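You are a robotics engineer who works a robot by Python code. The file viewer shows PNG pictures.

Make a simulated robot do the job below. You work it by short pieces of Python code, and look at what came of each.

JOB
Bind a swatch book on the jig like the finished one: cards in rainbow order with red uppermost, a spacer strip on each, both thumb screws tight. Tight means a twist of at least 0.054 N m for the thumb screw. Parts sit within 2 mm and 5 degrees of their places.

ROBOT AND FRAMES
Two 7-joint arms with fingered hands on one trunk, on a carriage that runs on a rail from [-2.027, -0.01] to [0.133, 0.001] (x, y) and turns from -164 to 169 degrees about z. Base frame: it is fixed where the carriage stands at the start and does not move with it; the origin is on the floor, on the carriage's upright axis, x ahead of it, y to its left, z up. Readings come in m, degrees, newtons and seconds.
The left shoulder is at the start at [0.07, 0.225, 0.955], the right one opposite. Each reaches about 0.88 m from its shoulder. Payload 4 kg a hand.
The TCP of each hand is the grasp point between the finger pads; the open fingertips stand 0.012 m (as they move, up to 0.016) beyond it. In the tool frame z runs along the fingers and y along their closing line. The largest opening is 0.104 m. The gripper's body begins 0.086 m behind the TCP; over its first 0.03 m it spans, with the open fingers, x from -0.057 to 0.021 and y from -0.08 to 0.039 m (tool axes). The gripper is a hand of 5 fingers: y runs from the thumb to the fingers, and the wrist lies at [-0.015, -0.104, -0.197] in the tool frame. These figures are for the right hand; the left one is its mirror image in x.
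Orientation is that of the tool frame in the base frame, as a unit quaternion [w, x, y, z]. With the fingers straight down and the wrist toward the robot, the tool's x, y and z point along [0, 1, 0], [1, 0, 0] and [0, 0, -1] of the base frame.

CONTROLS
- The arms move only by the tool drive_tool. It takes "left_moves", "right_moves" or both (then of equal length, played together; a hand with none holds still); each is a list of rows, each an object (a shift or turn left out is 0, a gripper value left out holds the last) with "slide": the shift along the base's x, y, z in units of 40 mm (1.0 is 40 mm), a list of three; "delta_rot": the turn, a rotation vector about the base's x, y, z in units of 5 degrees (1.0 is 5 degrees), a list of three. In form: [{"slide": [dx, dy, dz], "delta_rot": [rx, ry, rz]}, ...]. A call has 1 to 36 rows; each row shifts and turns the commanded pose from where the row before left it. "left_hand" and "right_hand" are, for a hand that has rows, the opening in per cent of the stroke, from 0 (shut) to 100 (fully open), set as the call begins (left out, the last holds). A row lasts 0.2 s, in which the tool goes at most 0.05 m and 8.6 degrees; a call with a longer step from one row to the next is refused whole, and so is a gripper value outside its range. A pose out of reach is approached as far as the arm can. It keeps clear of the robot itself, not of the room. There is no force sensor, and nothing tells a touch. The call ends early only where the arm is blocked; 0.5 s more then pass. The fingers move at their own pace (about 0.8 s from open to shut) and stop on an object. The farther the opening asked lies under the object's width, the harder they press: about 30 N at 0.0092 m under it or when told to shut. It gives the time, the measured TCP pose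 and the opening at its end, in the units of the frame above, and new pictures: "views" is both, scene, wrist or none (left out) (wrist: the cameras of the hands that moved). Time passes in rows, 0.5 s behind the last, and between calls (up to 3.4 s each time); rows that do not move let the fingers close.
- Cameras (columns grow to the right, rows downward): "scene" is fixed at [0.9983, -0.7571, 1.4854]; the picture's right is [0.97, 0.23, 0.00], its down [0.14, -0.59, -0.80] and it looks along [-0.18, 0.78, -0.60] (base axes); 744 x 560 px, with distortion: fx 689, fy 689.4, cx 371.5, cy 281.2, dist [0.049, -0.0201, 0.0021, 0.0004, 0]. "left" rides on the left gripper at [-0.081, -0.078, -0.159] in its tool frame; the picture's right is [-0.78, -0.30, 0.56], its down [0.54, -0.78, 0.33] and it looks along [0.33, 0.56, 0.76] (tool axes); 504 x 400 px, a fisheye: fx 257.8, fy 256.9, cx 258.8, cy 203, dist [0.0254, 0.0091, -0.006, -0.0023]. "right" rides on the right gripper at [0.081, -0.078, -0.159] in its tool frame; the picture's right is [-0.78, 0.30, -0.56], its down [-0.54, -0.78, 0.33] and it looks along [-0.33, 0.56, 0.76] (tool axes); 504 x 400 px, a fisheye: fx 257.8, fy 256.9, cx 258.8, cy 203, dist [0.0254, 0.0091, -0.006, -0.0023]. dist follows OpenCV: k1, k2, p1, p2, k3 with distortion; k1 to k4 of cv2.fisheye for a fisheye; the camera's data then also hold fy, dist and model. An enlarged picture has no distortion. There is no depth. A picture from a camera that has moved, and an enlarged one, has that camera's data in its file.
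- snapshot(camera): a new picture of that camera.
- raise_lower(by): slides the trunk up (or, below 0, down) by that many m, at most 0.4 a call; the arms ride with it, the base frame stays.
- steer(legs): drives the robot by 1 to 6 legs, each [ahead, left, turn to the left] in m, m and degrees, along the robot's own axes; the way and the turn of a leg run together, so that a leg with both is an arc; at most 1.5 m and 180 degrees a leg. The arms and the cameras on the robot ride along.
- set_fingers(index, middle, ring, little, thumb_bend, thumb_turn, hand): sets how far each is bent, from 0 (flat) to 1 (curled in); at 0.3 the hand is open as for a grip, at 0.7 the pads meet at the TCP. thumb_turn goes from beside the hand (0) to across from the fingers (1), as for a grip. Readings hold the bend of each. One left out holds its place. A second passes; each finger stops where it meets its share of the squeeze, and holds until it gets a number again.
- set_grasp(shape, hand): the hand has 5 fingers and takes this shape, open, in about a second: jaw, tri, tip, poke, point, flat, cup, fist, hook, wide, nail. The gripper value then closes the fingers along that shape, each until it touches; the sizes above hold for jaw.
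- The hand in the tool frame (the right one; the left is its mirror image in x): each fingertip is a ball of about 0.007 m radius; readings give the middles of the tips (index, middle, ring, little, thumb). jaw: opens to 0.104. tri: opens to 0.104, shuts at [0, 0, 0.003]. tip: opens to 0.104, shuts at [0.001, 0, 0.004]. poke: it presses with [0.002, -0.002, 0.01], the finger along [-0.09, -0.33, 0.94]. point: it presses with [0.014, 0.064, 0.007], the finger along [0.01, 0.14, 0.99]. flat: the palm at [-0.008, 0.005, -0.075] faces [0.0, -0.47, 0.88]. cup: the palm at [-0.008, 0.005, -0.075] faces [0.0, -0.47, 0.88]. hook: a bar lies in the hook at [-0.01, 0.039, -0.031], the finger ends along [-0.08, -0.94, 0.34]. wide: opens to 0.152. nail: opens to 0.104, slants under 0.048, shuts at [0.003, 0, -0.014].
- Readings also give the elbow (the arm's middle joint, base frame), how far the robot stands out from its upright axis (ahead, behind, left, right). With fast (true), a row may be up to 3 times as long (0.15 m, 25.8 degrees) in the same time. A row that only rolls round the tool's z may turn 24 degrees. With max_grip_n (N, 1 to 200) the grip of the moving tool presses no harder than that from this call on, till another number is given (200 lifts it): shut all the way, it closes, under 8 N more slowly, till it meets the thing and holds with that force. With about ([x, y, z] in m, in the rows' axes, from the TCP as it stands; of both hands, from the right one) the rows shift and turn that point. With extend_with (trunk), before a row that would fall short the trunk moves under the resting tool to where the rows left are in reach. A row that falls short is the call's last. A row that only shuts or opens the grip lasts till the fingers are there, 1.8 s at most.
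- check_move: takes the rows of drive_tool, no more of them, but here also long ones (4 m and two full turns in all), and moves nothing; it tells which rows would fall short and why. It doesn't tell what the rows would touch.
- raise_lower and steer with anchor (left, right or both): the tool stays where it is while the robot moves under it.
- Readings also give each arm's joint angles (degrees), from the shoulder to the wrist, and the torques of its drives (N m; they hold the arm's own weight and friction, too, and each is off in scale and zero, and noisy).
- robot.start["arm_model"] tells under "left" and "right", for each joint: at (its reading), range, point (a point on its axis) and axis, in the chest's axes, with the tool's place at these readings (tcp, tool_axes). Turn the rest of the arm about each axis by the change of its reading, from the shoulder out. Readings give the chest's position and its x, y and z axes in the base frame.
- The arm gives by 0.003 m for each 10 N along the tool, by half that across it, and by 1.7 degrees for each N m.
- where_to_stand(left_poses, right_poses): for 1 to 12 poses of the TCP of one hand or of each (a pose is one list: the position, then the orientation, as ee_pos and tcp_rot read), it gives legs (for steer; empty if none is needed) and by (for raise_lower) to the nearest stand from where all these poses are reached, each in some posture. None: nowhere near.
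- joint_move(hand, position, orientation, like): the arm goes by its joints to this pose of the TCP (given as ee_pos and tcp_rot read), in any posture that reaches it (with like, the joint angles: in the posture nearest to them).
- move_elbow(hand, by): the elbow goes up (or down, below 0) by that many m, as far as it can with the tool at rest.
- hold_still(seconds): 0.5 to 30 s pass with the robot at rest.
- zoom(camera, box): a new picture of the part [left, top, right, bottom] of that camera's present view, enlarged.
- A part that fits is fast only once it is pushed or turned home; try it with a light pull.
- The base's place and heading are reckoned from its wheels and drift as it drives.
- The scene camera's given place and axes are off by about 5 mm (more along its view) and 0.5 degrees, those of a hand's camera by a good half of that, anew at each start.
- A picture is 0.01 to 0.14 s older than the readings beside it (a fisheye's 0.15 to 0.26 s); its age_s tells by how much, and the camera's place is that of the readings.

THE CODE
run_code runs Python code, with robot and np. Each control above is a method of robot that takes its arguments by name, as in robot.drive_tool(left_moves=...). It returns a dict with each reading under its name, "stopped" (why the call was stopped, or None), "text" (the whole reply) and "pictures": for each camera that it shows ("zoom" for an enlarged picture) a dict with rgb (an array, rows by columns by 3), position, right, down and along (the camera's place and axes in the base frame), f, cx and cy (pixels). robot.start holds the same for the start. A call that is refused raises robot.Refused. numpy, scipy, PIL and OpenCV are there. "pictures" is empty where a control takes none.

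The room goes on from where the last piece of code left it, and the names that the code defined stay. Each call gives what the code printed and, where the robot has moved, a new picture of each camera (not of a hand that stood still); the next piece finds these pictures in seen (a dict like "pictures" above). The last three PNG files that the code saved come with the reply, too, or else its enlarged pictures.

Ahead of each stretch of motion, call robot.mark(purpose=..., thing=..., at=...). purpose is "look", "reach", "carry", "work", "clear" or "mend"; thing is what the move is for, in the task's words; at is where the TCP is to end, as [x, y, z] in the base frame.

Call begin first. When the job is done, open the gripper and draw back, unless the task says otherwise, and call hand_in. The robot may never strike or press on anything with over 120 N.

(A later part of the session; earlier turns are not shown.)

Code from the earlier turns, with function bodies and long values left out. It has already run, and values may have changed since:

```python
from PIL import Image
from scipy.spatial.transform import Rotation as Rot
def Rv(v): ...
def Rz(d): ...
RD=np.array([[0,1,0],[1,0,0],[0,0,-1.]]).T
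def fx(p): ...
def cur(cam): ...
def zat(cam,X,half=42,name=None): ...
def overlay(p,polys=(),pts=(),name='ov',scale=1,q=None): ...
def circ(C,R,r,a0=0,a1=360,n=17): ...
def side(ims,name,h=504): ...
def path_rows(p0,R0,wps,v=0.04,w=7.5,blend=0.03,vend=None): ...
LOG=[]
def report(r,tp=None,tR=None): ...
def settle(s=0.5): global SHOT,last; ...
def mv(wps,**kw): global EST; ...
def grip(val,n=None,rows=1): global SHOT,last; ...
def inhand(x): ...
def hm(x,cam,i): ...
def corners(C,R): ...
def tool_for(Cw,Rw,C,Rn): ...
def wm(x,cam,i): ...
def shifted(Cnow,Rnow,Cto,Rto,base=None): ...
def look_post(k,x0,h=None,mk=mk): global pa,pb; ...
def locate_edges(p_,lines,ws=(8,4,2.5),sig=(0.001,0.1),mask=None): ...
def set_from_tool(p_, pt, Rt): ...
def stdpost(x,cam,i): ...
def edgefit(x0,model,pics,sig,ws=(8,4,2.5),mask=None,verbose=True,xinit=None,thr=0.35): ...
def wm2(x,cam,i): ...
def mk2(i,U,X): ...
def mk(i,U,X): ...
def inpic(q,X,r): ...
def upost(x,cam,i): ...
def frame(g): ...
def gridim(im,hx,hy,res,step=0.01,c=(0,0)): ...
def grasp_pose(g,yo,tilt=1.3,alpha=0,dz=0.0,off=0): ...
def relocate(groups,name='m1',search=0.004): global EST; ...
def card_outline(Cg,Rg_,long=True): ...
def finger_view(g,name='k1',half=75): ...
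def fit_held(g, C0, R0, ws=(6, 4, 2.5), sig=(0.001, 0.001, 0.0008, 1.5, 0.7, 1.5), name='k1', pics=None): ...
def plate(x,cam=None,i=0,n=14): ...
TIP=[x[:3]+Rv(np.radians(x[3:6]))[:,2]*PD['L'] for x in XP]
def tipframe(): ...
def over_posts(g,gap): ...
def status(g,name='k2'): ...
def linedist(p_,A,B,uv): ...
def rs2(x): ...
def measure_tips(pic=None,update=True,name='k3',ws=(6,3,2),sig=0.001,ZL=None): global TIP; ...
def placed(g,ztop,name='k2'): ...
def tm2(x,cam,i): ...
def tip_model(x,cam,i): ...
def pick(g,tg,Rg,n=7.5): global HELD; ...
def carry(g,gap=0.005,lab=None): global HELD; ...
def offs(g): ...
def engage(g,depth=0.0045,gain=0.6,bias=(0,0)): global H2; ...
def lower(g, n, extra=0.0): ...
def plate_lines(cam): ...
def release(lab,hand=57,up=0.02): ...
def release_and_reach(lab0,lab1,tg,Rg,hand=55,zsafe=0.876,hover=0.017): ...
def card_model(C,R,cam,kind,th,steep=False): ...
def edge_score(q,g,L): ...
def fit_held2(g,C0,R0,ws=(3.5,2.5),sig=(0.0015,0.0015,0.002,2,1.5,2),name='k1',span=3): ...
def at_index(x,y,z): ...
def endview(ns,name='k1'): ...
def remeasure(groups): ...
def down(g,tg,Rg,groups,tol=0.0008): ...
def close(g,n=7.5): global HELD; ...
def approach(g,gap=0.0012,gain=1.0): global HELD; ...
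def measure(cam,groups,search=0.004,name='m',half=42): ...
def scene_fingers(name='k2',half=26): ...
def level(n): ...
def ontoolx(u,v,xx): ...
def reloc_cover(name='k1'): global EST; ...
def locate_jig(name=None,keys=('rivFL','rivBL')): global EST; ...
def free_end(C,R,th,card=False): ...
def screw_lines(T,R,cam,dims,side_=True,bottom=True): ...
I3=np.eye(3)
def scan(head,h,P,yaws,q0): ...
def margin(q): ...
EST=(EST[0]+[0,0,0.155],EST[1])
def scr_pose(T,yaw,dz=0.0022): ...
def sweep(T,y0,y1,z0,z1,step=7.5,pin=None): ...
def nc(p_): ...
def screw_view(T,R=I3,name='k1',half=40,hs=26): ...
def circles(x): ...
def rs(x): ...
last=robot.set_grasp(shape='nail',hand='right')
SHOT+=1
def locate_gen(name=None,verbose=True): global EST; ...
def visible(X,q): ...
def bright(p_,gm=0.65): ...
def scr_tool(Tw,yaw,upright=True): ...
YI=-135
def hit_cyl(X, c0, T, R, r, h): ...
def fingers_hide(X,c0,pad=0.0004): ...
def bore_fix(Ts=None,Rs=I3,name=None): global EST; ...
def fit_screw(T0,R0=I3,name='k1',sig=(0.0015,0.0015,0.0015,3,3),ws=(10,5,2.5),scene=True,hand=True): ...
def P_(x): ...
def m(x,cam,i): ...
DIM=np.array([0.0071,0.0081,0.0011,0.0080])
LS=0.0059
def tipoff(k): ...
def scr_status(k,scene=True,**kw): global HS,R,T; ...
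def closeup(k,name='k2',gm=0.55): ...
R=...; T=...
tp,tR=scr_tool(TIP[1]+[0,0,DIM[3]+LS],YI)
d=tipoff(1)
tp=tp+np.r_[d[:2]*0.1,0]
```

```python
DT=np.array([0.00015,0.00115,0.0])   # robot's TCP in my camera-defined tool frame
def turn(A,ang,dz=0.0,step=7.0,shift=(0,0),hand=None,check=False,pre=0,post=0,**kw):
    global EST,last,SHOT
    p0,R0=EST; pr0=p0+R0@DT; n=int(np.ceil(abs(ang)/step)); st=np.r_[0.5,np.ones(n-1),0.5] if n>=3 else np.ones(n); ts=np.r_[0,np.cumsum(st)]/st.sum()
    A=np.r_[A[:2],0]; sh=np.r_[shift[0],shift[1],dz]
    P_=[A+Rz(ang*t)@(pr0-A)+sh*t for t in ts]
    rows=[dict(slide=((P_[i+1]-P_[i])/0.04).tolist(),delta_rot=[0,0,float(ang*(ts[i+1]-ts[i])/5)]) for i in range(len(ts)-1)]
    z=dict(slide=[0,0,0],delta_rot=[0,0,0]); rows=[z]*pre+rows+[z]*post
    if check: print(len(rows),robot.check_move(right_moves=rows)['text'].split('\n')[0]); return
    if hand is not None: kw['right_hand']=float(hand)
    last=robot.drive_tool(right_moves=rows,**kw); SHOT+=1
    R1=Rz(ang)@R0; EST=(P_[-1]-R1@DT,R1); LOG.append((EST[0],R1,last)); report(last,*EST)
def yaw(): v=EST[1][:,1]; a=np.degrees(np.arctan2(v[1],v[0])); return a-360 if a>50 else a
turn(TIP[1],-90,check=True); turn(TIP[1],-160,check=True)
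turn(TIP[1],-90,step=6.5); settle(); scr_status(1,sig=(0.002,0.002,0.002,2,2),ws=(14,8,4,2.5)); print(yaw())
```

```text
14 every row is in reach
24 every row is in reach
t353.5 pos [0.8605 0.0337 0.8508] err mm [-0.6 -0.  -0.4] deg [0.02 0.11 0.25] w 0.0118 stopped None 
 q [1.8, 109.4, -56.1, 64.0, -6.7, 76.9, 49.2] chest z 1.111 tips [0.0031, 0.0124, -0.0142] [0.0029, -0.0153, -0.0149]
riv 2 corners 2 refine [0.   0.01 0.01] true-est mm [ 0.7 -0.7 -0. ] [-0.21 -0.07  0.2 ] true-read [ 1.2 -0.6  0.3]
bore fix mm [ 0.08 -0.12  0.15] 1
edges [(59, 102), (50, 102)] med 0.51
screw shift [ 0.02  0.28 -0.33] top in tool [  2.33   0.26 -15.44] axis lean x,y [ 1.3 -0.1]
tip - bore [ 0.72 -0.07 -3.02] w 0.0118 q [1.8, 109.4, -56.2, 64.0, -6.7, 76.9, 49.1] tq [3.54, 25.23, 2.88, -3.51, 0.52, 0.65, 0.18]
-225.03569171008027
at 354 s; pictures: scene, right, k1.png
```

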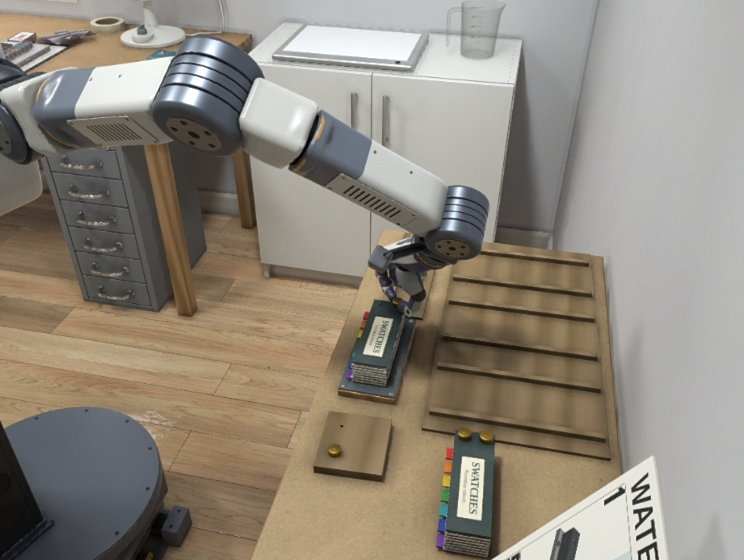

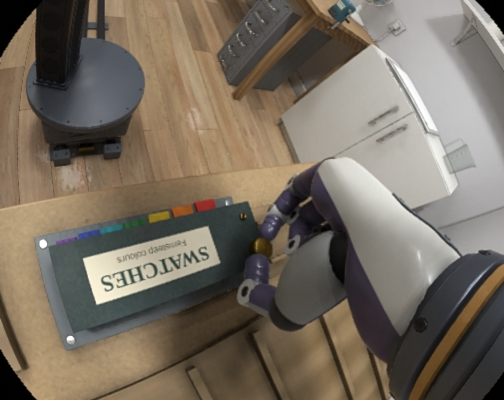

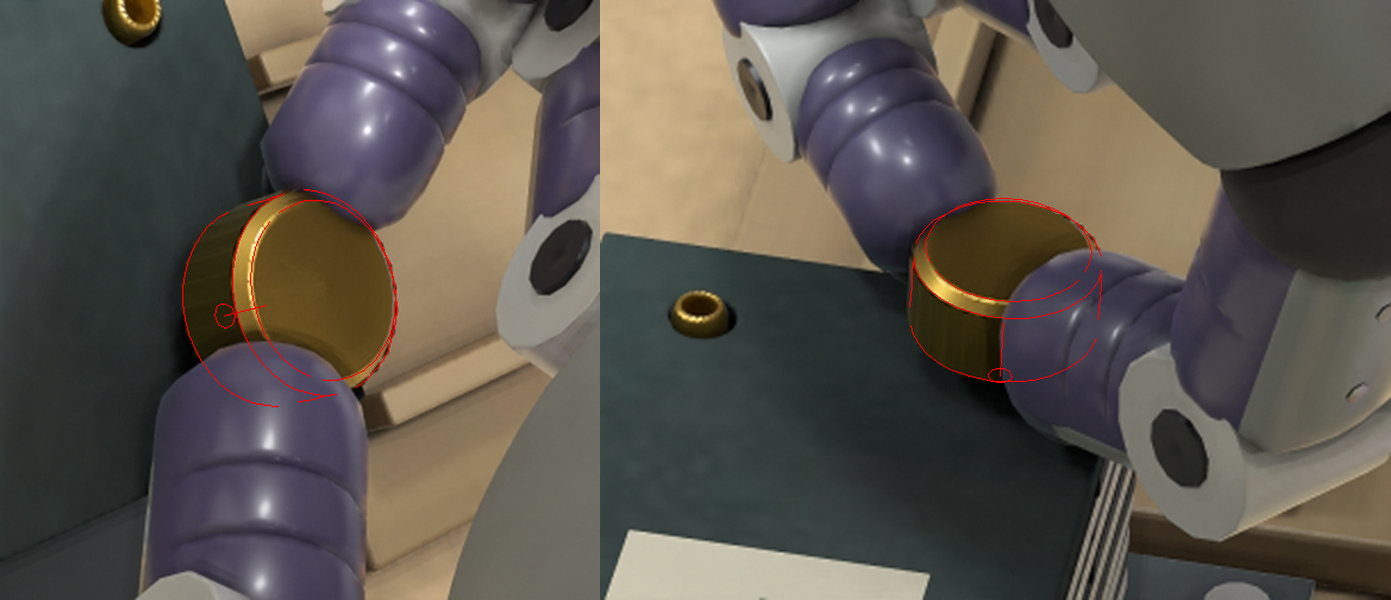

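```python
import inspect
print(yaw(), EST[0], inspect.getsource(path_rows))
scr_status(1)
closeup(1)
```

```text
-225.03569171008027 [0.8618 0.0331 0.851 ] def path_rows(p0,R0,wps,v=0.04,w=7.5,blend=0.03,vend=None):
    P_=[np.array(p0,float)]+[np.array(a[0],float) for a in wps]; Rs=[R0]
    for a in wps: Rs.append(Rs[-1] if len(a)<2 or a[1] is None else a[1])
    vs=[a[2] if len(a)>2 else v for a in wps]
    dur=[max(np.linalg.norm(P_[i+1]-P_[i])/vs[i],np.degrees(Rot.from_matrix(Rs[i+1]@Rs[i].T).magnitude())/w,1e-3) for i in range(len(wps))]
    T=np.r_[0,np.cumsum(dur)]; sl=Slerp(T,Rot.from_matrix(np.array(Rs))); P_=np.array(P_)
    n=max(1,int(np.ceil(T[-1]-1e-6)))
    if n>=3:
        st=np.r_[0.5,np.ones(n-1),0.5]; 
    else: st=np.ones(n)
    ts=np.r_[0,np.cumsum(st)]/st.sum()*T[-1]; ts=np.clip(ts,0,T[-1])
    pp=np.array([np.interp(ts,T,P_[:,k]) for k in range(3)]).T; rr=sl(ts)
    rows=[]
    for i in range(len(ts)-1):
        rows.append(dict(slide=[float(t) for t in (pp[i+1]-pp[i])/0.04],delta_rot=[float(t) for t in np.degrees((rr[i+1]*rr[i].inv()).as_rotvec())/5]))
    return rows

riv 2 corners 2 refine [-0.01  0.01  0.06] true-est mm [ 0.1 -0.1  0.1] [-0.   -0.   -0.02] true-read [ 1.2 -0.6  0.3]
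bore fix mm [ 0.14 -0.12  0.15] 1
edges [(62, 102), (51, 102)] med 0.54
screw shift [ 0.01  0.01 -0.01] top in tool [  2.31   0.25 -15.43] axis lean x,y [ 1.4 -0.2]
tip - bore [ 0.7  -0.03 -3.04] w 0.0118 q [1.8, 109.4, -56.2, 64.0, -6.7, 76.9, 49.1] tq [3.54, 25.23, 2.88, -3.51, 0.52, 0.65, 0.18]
at 354 s; pictures: k1.png, k2.png
```

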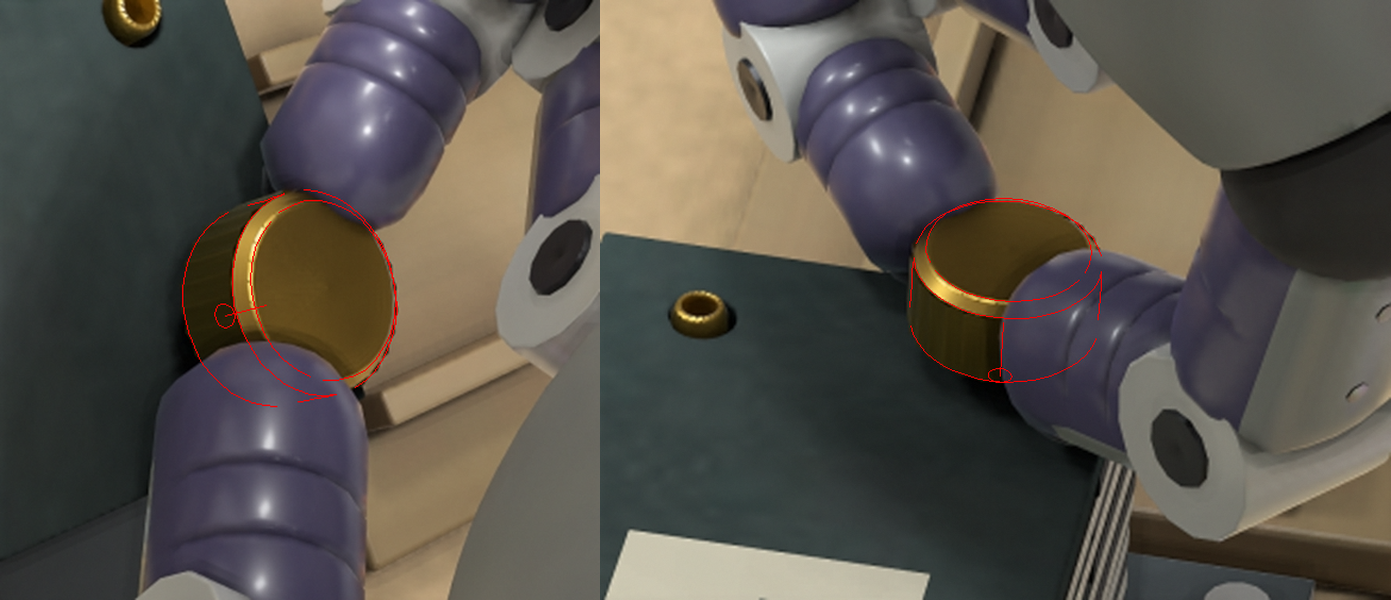

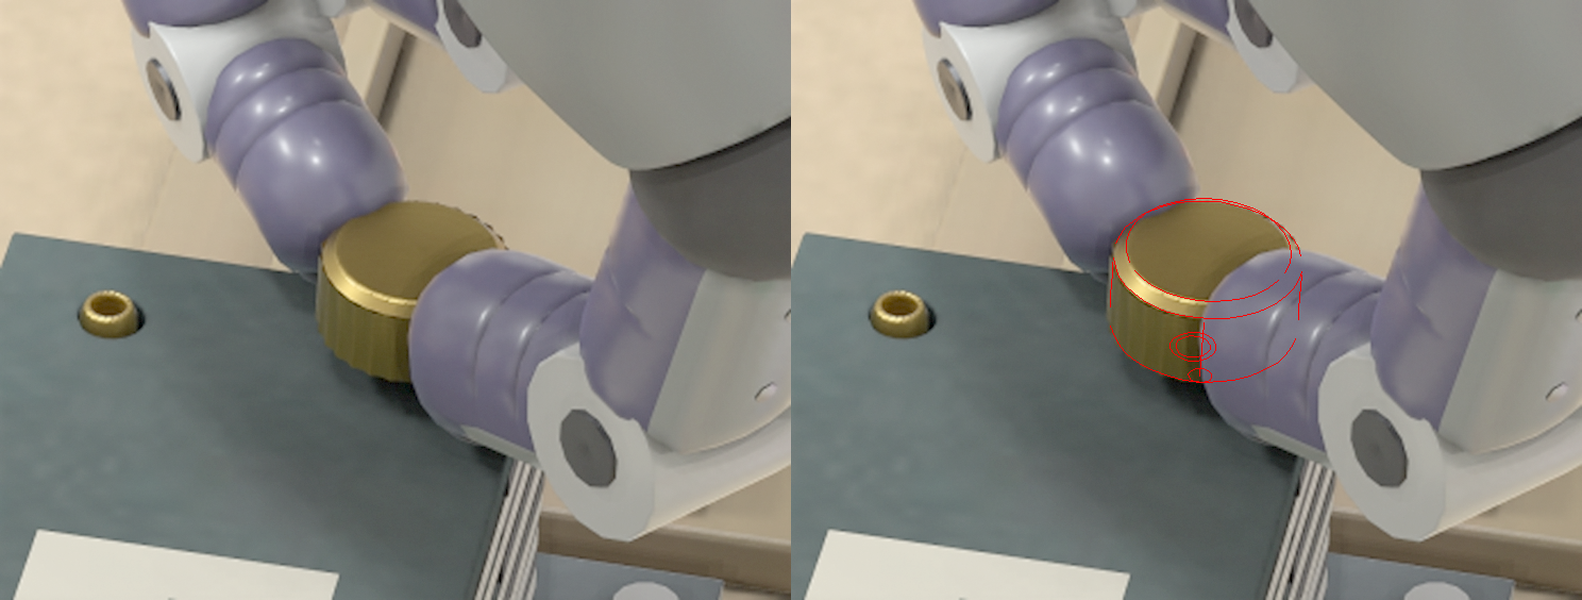

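```python
A=T-R[:,2]*0.002
turn(A,-63,dz=-0.0004,shift=(-0.0008,0),check=True)
robot.mark(purpose="work",thing="thumb screw",at=[0.8606,0.0296,0.8506])
turn(A,-63,dz=-0.0004,shift=(-0.0008,0))
settle()
scr_status(1)
closeup(1)
```

```text
10 every row is in reach
t356.5 pos [0.8623 0.0316 0.8511] err mm [1.1 1.4 0.5] deg [ 0.27 -0.18 -0.03] w 0.0114 stopped None 
 q [11.8, 124.1, -75.7, 93.4, 26.6, 30.0, 72.8] chest z 1.111 tips [0.0031, 0.0124, -0.0142] [0.0017, -0.015, -0.015]
riv 1 corners 1 refine [-0.24 -0.16  0.81] true-est mm [-0.2 -0.2  0.2] [-0.04 -0.1  -0.07] true-read [-1.1 -1.7 -0.3]
bore fix mm [-0.16 -0.22  0.17] 1
edges [(56, 102), (49, 102)] med 0.66
screw shift [-0.15 -0.16  0.72] top in tool [  2.38   0.05 -16.15] axis lean x,y [0.5 0.5]
tip - bore [-0.1  -0.4  -2.72] w 0.0114 q [11.8, 124.1, -75.7, 93.4, 26.5, 30.1, 72.8] tq [2.09, 21.05, 3.11, -2.6, 0.44, 0.61, 0.21]
at 357 s; pictures: scene, right, k1.png, k2.png
```

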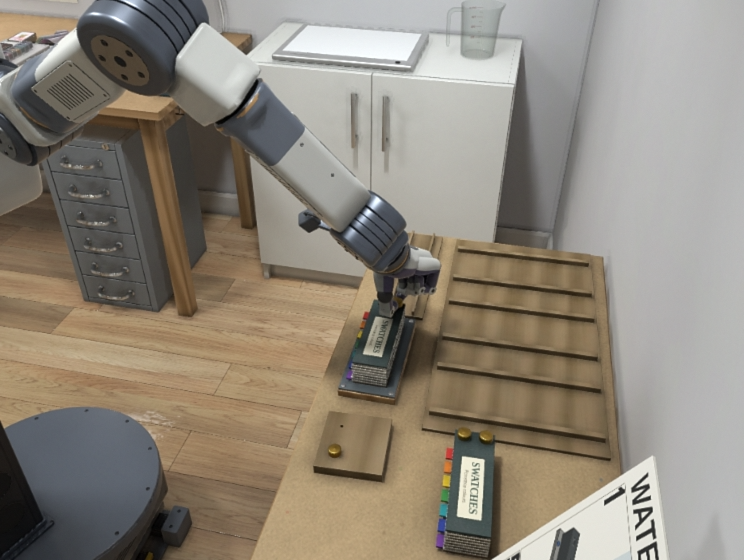

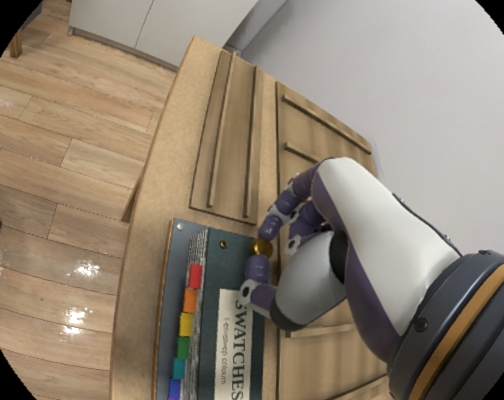

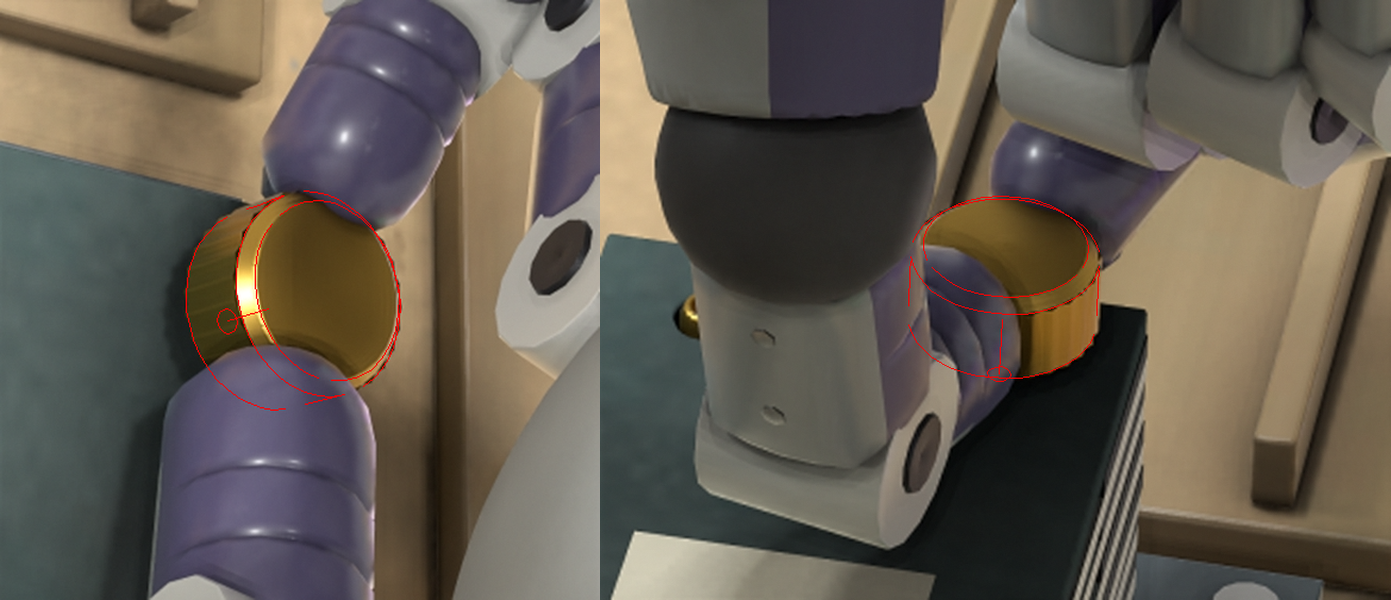

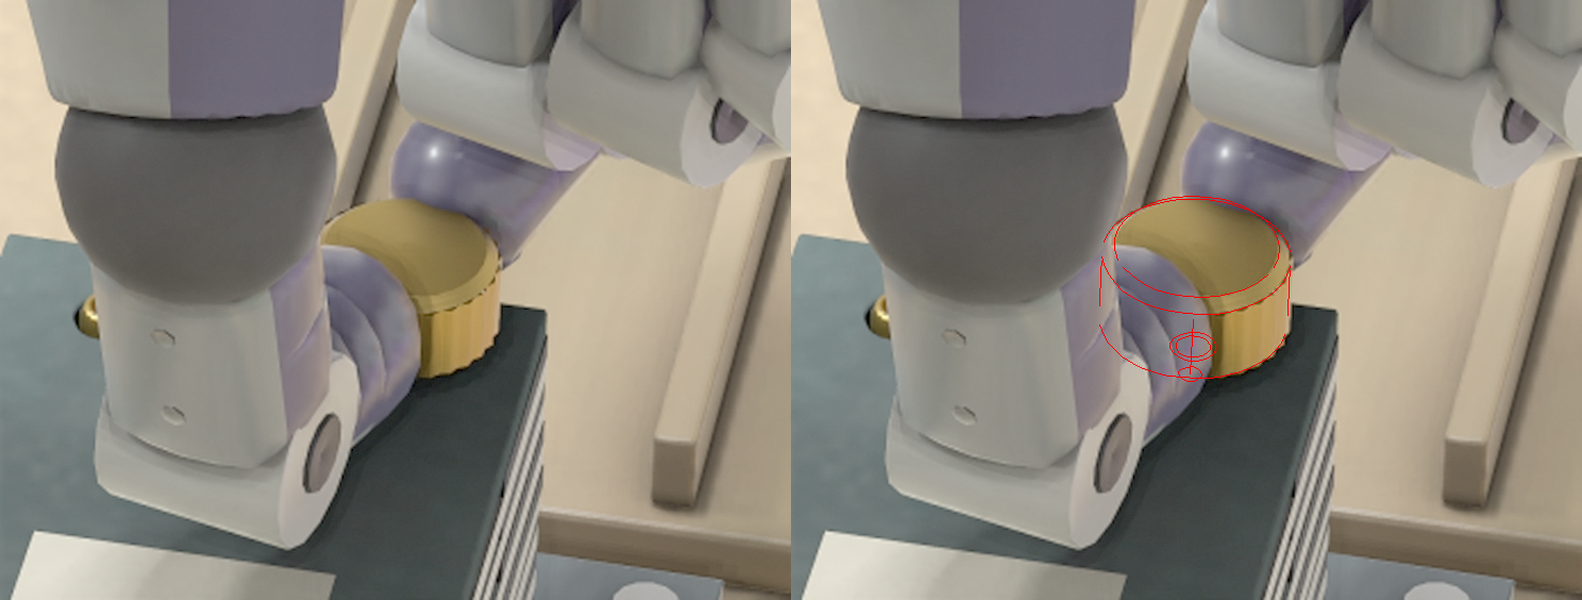

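```python
PS=np.array([0.0023,0.0002,-0.0162])   # where the head's top should be in the tool for a grip
def back(Ttop,yaw1,hand=30,step=8.4,check=False,pre=2):
    p0,R0=EST; ang=yaw1-yaw(); A=p0+R0@PS
    pend=Rz(ang)@(p0-A)*[1,1,0]+[A[0],A[1],p0[2]]
    tgt=Ttop-Rz(ang)@R0@PS; d=tgt-pend
    print('ang',round(ang,1),'shift',(d*1e3).round(2))
    turn(A,ang,dz=d[2],shift=d[:2],step=step,hand=hand,pre=pre,check=check)
print(EST[1][:,2])
Tg=np.r_[TIP[1][:2],TIP[1][2]+DIM[3]+LS-0.003]
back(Tg,-12,check=True,step=8.4)
back(Tg,-5,check=True,step=8.5,pre=1)
```

```text
[ 0.0272 -0.0161 -0.9995]
ang 276.1 shift [-0.15  0.16 -0.33]
36 every row is in reach
ang 283.1 shift [-0.15  0.16 -0.33]
36 every row is in reach
at 357 s; pictures: scene
```

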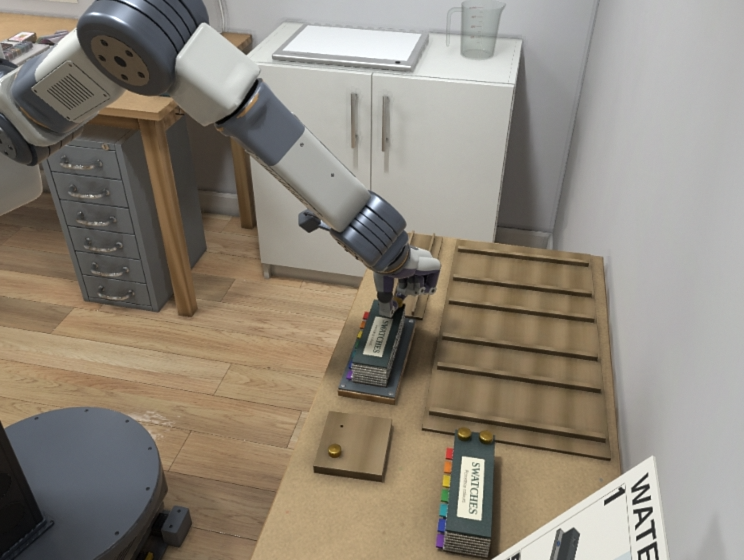

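```python
def sweep(Ttop,yaw1,ps=None,step=8.4,hand=None,pre=0,post=0,check=False,upright=True,lift=0.0,**kw):
    global EST,last,SHOT
    ps=PS if ps is None else ps
    p0,R0=EST; ang=yaw1-yaw(); A0=p0+R0@ps
    c=Rot.from_matrix(Rz(yaw())@RD@R0.T).as_rotvec() if upright else np.zeros(3)
    n=max(1,int(np.ceil(abs(ang)/step))); st=np.r_[0.5,np.ones(n-1),0.5] if n>=3 else np.ones(n); ts=np.r_[0,np.cumsum(st)]/st.sum()
    Rs=[Rz(ang*t)@Rv(c*t)@R0 for t in ts]
    P_=[A0+(Ttop-A0)*t+[0,0,lift*np.sin(np.pi*t)]+Rr@(DT-ps) for t,Rr in zip(ts,Rs)]
    rows=[dict(slide=((P_[i+1]-P_[i])/0.04).tolist(),delta_rot=(np.degrees(Rot.from_matrix(Rs[i+1]@Rs[i].T).as_rotvec())/5).tolist()) for i in range(len(ts)-1)]
    z=dict(slide=[0,0,0],delta_rot=[0,0,0]); rows=[z]*pre+rows+[z]*post
    print('ang',round(ang,1),'shift',((Ttop-A0)*1e3).round(2),'tilt fix',np.degrees(c).round(2),'end',P_[-1].round(4))
    if check: print(len(rows),robot.check_move(right_moves=rows)['text'].split('\n')[0]); return P_[-1]
    if hand is not None: kw['right_hand']=float(hand)
    last=robot.drive_tool(right_moves=rows,**kw); SHOT+=1
    EST=(P_[-1]-Rs[-1]@DT,Rs[-1]); LOG.append((EST[0],EST[1],last)); report(last,*EST)
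e=sweep(Tg+[0,0,0.0003],-12,check=True,pre=2)
robot.mark(purpose="reach",thing="thumb screw",at=e.round(4).tolist())
sweep(Tg+[0,0,0.0003],-12,pre=2,hand=30)
settle()
locate_gen()
bore_fix(Tg,I3)
T,R=fit_screw(Tg,I3)
print('top - bore',((T-TIP[1]-[0,0,DIM[3]+LS])*1e3).round(2))
```

```text
ang 276.1 shift [-0.15  0.16 -0.03] tilt fix [ 0.92  1.56 -0.01] end [0.859  0.0292 0.8505]
36 every row is in reach
ang 276.1 shift [-0.15  0.16 -0.03] tilt fix [ 0.92  1.56 -0.01] end [0.859  0.0292 0.8505]
t365.3 pos [0.8586 0.029  0.8498] err mm [ 0.7 -0.3 -0.7] deg [-0.41 -0.04  0.23] w 0.0313 stopped None 
 q [4.8, 127.6, -58.8, 113.2, -122.4, 37.2, -60.1] chest z 1.1092 tips [0.002, 0.0238, -0.0138] [0.0018, -0.0235, -0.0156]
riv 3 corners 3 refine [-0.12  0.15  0.38] true-est mm [-0.4 -0.1 -0.1] [-0.26  0.21  0.13] true-read [-1.2  0.1  0.5]
no bore seen
edges [(95, 102), (31, 102)] med 0.52
screw shift [-0.2  -0.19  0.49] top in tool [  2.15   0.4  -16.53] axis lean x,y [-0.1 -1.3]
top - bore [-0.2  -0.19 -2.51]
at 366 s; pictures: scene, right, k1.png
```

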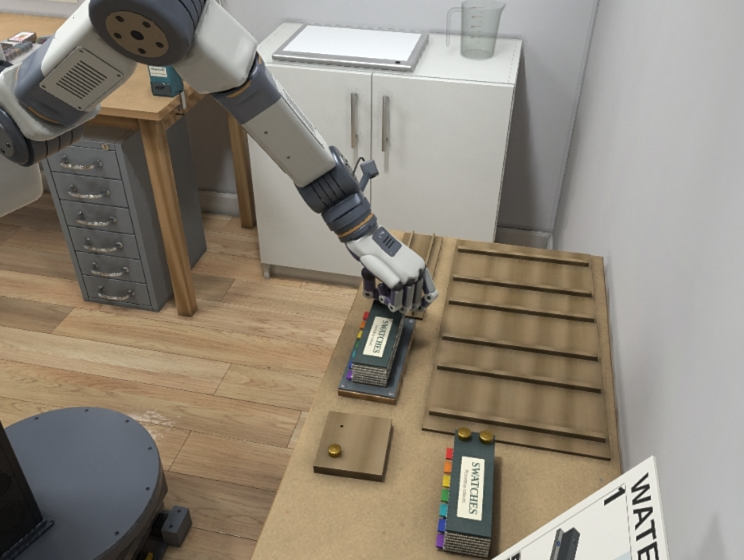

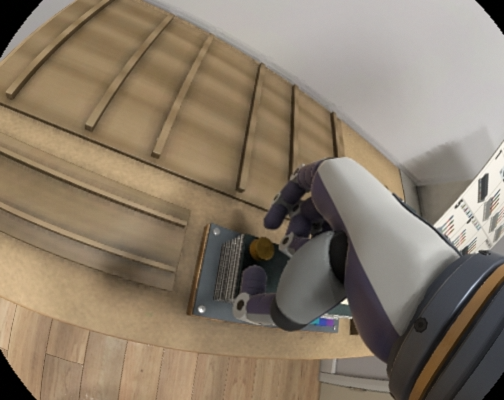

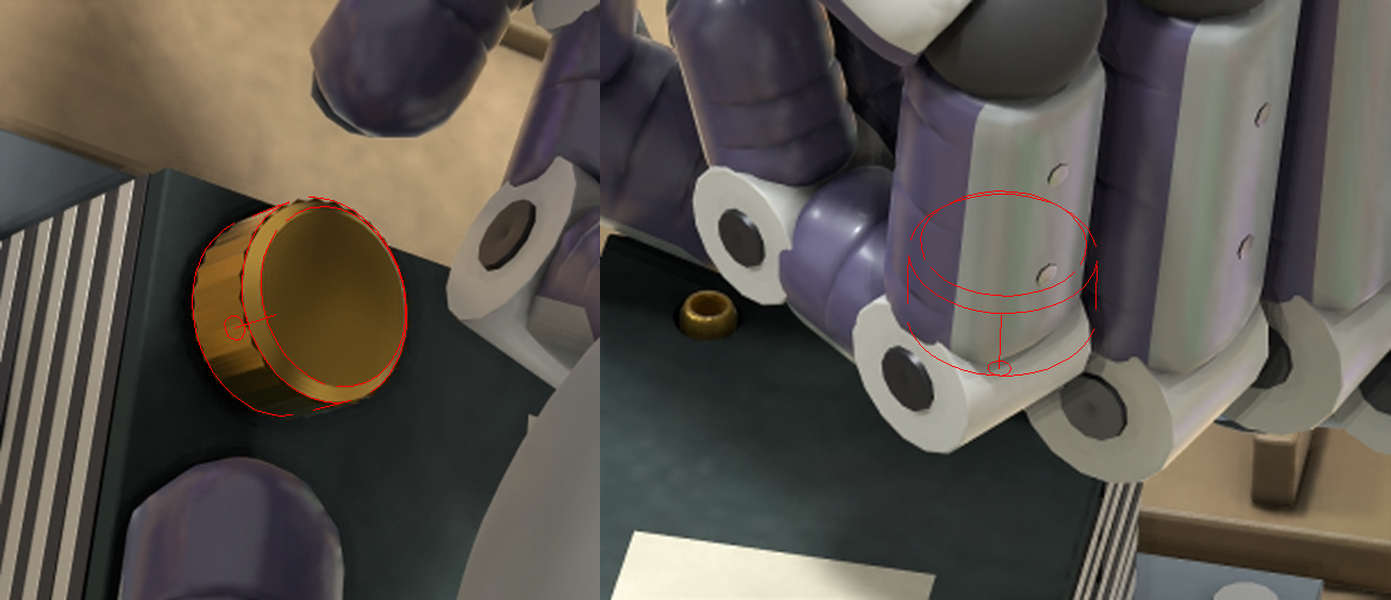

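```python
for sg in [(0.0001,0.0001,0.002,1,1),(0.0015,0.0015,0.0015,3,3)]:
    T,R=fit_screw(Tg,I3,scene=False,sig=sg)
    print('top - bore',((T-TIP[1]-[0,0,DIM[3]+LS])*1e3).round(2))
c=fx(cur('right'))['position']; print((c-Tg)/np.linalg.norm(c-Tg))
p=zat('right',Tg-[0,0,0.012],45); bright(p,0.55).save('k2.png')
```

```text
edges [(96, 102)] med 0.48
screw shift [-0.19 -0.15  0.51] top in tool [  2.2    0.41 -16.55] axis lean x,y [ 0.2 -1. ]
top - bore [-0.19 -0.15 -2.49]
edges [(95, 102)] med 0.44
screw shift [-0.04 -0.48  0.05] top in tool [  1.91   0.62 -16.09] axis lean x,y [-0.3 -1.2]
top - bore [-0.04 -0.48 -2.95]
[-0.3193  0.5217  0.7911]
at 366 s; pictures: k1.png, k2.png
```

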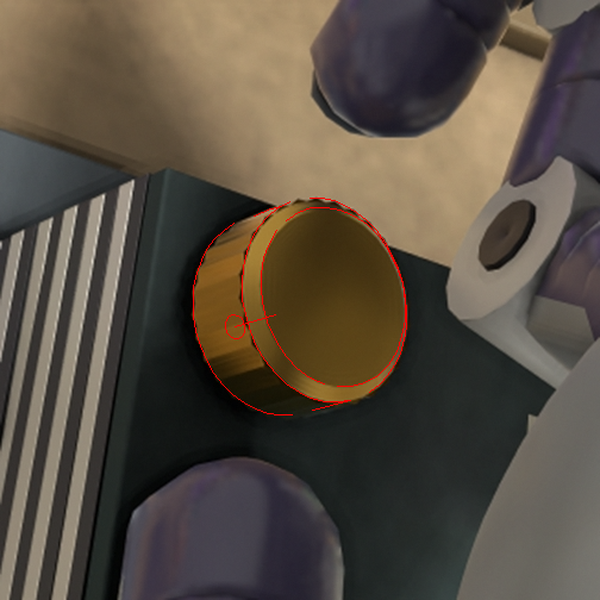

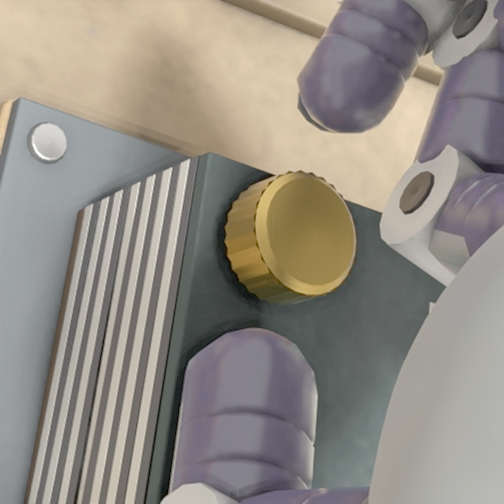

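```python
def stroke(A,ang,press=0.001,dz=0.0,step=7.9,shift=(0,0),check=False,**kw):
    global EST,last,SHOT
    p0,R0=EST; pr0=p0+R0@DT; n=int(np.ceil(abs(ang)/step)); st=np.r_[0.5,np.ones(n-1),0.5] if n>=3 else np.ones(n); ts=np.r_[0,np.cumsum(st)]/st.sum()
    A=np.r_[A[:2],0]; sh=np.r_[shift[0],shift[1],dz]
    P_=[A+Rz(ang*t)@(pr0-A)+sh*t-[0,0,press*min(1,i/2)] for i,t in enumerate(ts)]
    rows=[dict(slide=((P_[i+1]-P_[i])/0.04).tolist(),delta_rot=[0,0,float(ang*(ts[i+1]-ts[i])/5)]) for i in range(len(ts)-1)]
    if check: print(len(rows),robot.check_move(right_moves=rows)['text'].split('\n')[0]); return P_[-1]
    last=robot.drive_tool(right_moves=rows,**kw); SHOT+=1
    R1=Rz(ang)@R0; EST=(P_[-1]-R1@DT,R1); LOG.append((EST[0],R1,last)); report(last,*EST)
Tn=np.r_[TIP[1][:2]+[-0.0001,-0.0003],TIP[1][2]+DIM[3]+LS-0.0027]
e=stroke(Tn,-276,press=0.001,dz=-0.0004,shift=(0.0001,0.0003),check=True)
robot.mark(purpose="work",thing="thumb screw",at=e.round(4).tolist())
grip(0,5)
print(last['right_fingertips'])
locate_gen()
T,R=fit_screw(Tn,I3,scene=False,sig=(0.001,0.001,0.0003,2,2))
HS=(EST[1].T@(T-EST[0]),EST[1].T@R)
print('top - bore',((T-TIP[1]-[0,0,DIM[3]+LS])*1e3).round(2))
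```

```text
36 every row is in reach
t367.6 pos [0.8587 0.0291 0.8498] err mm [ 1.3 -0.1 -0.6] deg [ 0.01 -0.26 -0.06] w 0.0113 stopped None 
 q [4.8, 127.6, -58.8, 113.2, -122.4, 37.4, -59.9] chest z 1.1092 tips [0.0036, 0.0119, -0.0136] [0.0031, -0.0148, -0.0153]
[[0.0036, 0.0119, -0.0136], [-0.0079, -0.0042, -0.053], [-0.0249, -0.0065, -0.0614], [-0.0364, -0.0066, -0.0664], [0.0031, -0.0148, -0.0153]]
riv 3 corners 3 refine [-0.19  0.04  0.48] true-est mm [ 0.2  0.1 -0.4] [ 0.01 -0.01 -0.09] true-read [-1.1  0.2  0.2]
edges [(63, 102)] med 0.57
screw shift [-0.27  0.39 -0.12] top in tool [  2.27   0.02 -16.6 ] axis lean x,y [-1.6 -0.8]
top - bore [-0.37  0.09 -2.82]
at 368 s; pictures: scene, right, k1.png
```

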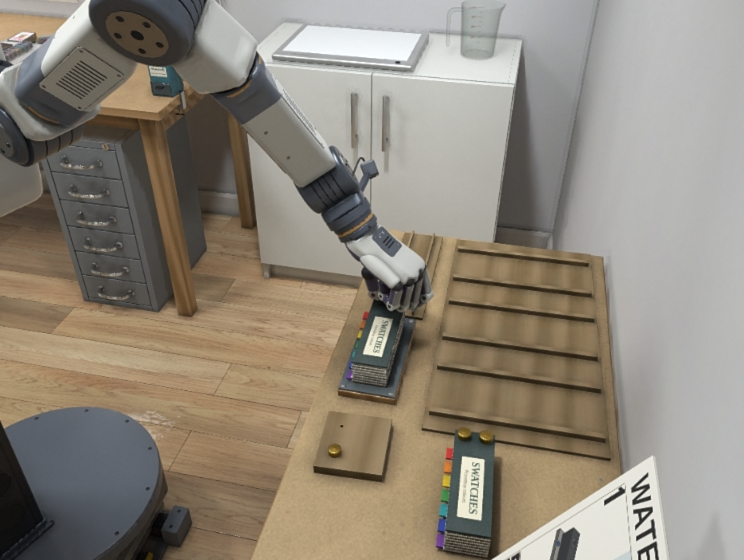

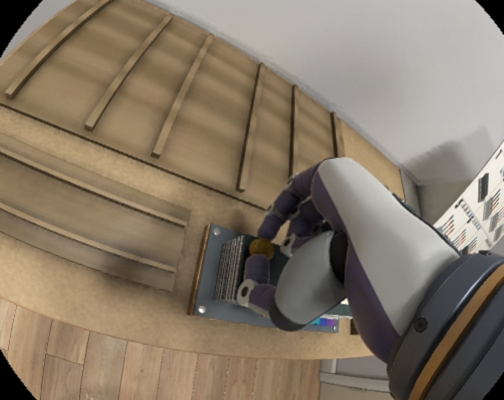

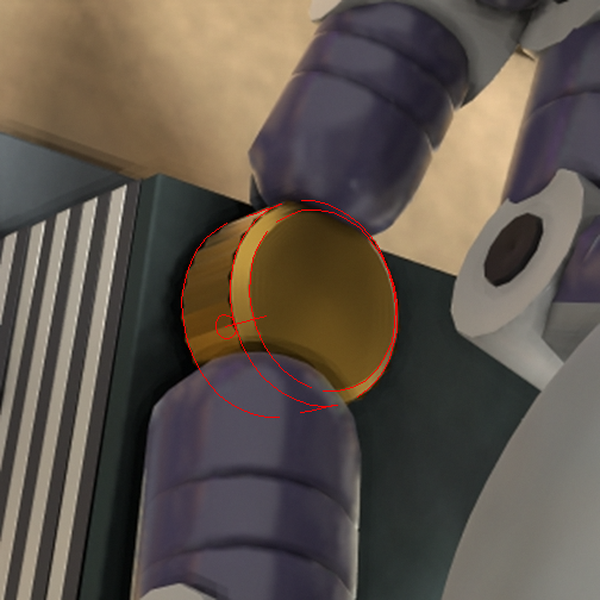

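```python
stroke(T,-276,press=0.001,dz=-0.0004,shift=(0.0003,-0.0001))
settle()
scr_status(1)
closeup(1)
```

```text
t375.3 pos [0.8603 0.0316 0.8501] err mm [-0.4  0.9  1.5] deg [ 0.55  0.06 -0.1 ] w 0.011 stopped None 
 q [11.3, 123.8, -75.7, 92.1, 26.7, 32.5, 73.8] chest z 1.1094 tips [0.0039, 0.0119, -0.0131] [0.0031, -0.0148, -0.0153]
riv 1 corners 1 refine [-0.   -0.13  0.43] true-est mm [ 0.2  0.  -0.7] [ 0.35  0.14 -0.14] true-read [ 0.9 -0.8 -2.4]
bore fix mm [-0.53 -0.18  0.13] 1
edges [(59, 102), (34, 102)] med 0.78
screw shift [-0.01  0.19  0.02] top in tool [  2.34   0.2  -16.63] axis lean x,y [ 0.4 -2.2]
tip - bore [ 0.57  0.82 -5.03] w 0.011 q [11.4, 123.8, -75.8, 92.1, 26.7, 32.6, 73.8] tq [0.76, 22.47, 2.49, -2.72, 0.37, 0.52, 0.17]
at 376 s; pictures: scene, right, k1.png, k2.png
```

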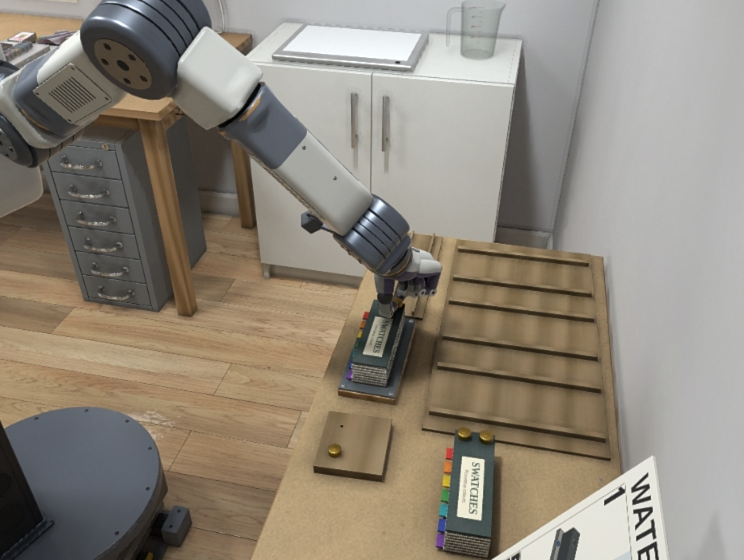

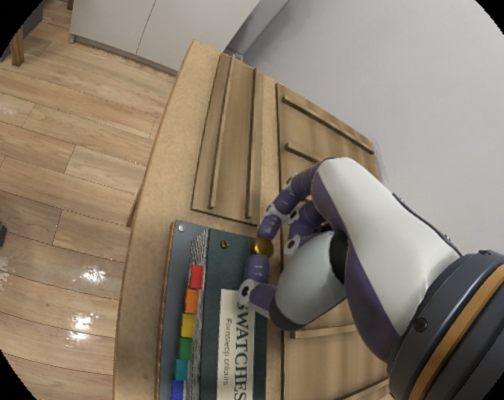

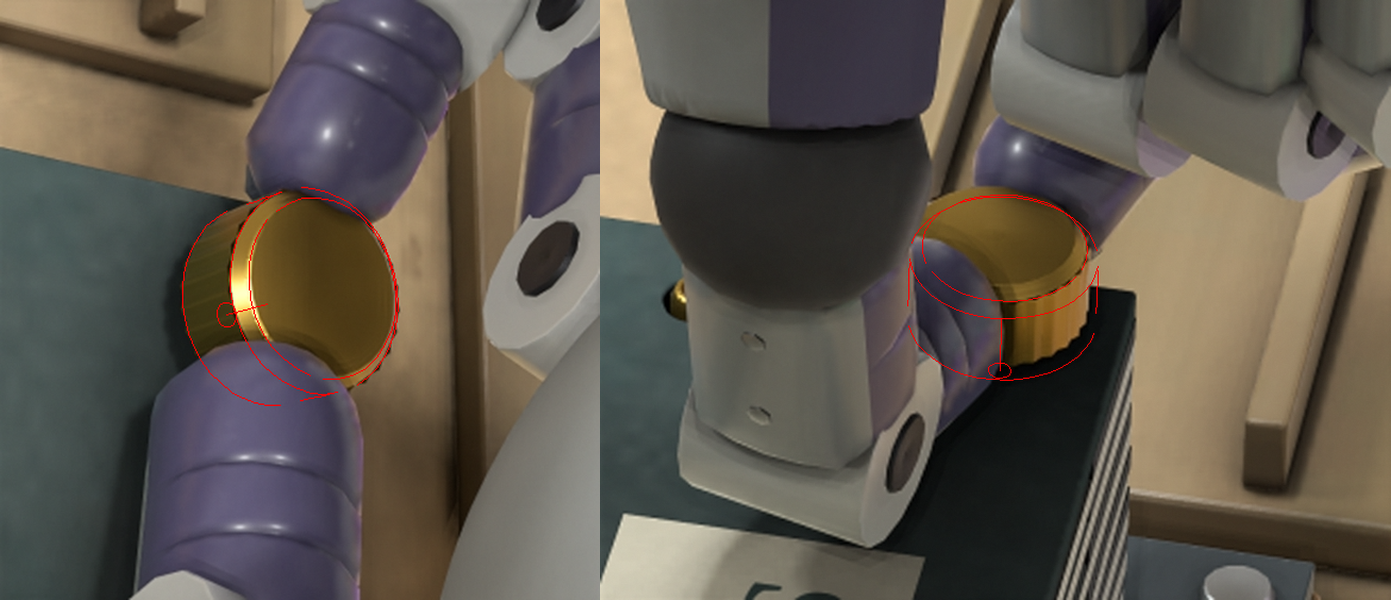

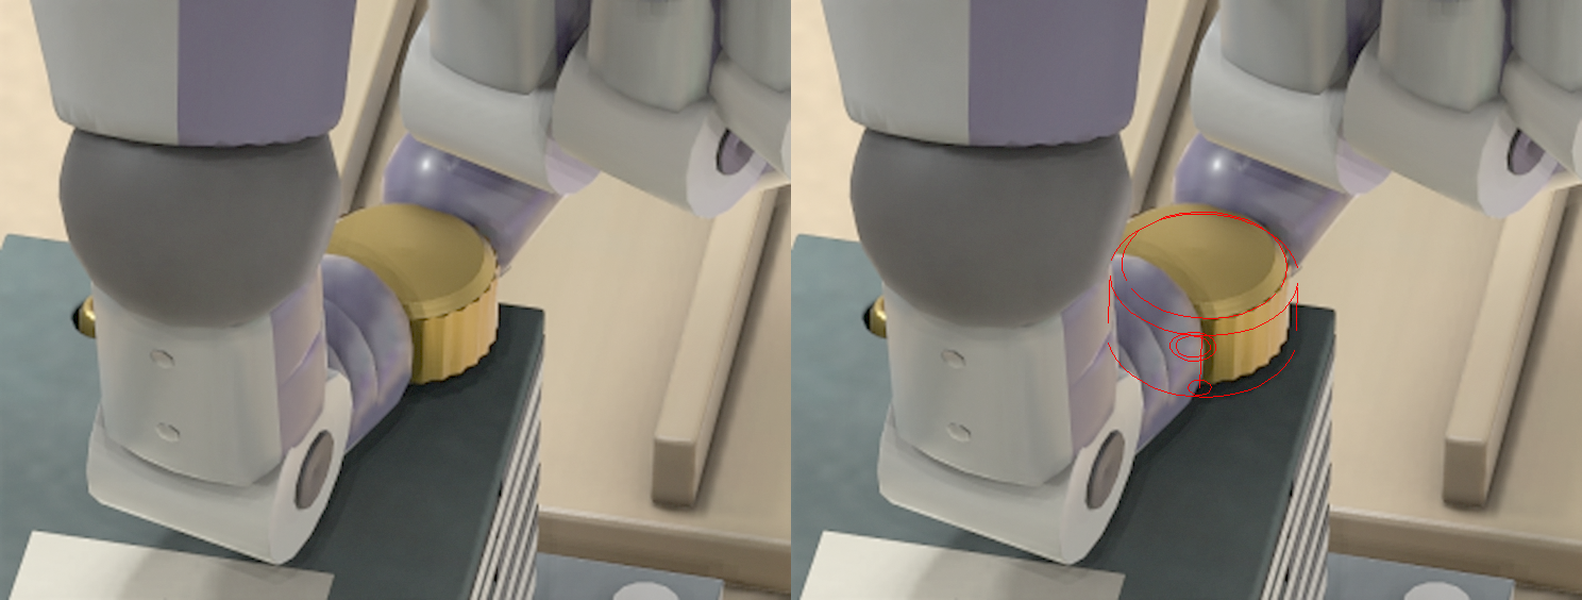

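```python
def head_at(k,depth): return np.r_[TIP[k][:2],TIP[k][2]+DIM[3]+LS-depth]
def depth(k,T): return ((T-TIP[k]-[0,0,DIM[3]+LS])*1e3).round(2)
T,R=fit_screw(head_at(1,0.0034),I3,hand=False,sig=(0.001,0.0001,0.002,1,1),ws=(10,5,2.5),name='k1')
print(depth(1,T))
T2,R2=fit_screw(EST[0]+EST[1]@HS[0],I3,scene=False,sig=(0.001,0.001,0.001,1,1),ws=(10,5,2.5),name=None)
print(depth(1,T2))
```

```text
edges [(59, 102)] med 0.54
screw shift [-0.33  0.   -0.27] top in tool [  3.19  -0.38 -18.  ] axis lean x,y [-0.3  0.9]
[-0.33  0.   -3.67]
edges [(56, 102)] med 0.58
screw shift [-0.23 -0.09  0.36] top in tool [  2.53   0.04 -16.99] axis lean x,y [ 0.5 -0.2]
[ 0.43  0.2  -4.68]
at 376 s; pictures: k1.png
```

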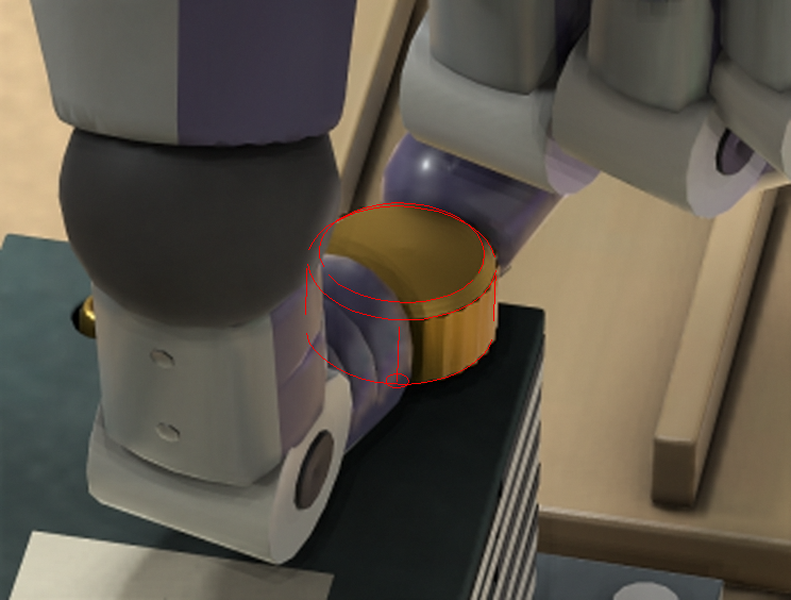

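```python
EST=(LOG[-1][0].copy(),LOG[-1][1].copy())
PS=np.array([0.0023,0.0002,-0.0160])
def rewind(k,d,y0=-12,hand=30,lift=0.0015,ps=None,pre=2,step=8.4):
    global T,R
    tg=head_at(k,d); ps=PS if ps is None else ps
    robot.mark(purpose="reach",thing="thumb screw",at=(tg+Rz(y0)@RD@(DT-ps)).round(4).tolist())
    sweep(tg,y0,ps=ps,pre=pre,hand=hand,lift=lift,step=step)
    peek(k,d)
def peek(k,d,sig=(0.0003,0.0003,0.002,1.5,1.5),scene=False):
    global T,R
    locate_gen(); T,R=fit_screw(head_at(k,d),I3,scene=scene,sig=sig); print('head',depth(k,T))
rewind(1,0.0035)
```

```text
ang 276.0 shift [ 0.05 -0.17  1.32] tilt fix [ 0.23  0.23 -0.  ] end [0.859  0.0292 0.8499]
t384.3 pos [0.8587 0.0302 0.851 ] err mm [0.9 0.9 1.1] deg [ 0.04 -0.41  0.14] w 0.0317 stopped None 
 q [5.7, 127.6, -59.2, 113.5, -123.3, 37.4, -59.5] chest z 1.1092 tips [0.0026, 0.0228, -0.0138] [0.0023, -0.0231, -0.0152]
riv 3 corners 3 refine [-0.28 -0.08  0.71] true-est mm [-0.3  0.2  0.5] [ 0.19 -0.31 -0.36] true-read [-1.1 -0.7 -0.7]
edges [(95, 102)] med 0.44
screw shift [-0.09 -0.24  0.46] top in tool [  1.95   0.52 -16.  ] axis lean x,y [ 0.2 -1.3]
head [-0.09 -0.24 -3.04]
at 384 s; pictures: scene, right, k1.png
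```

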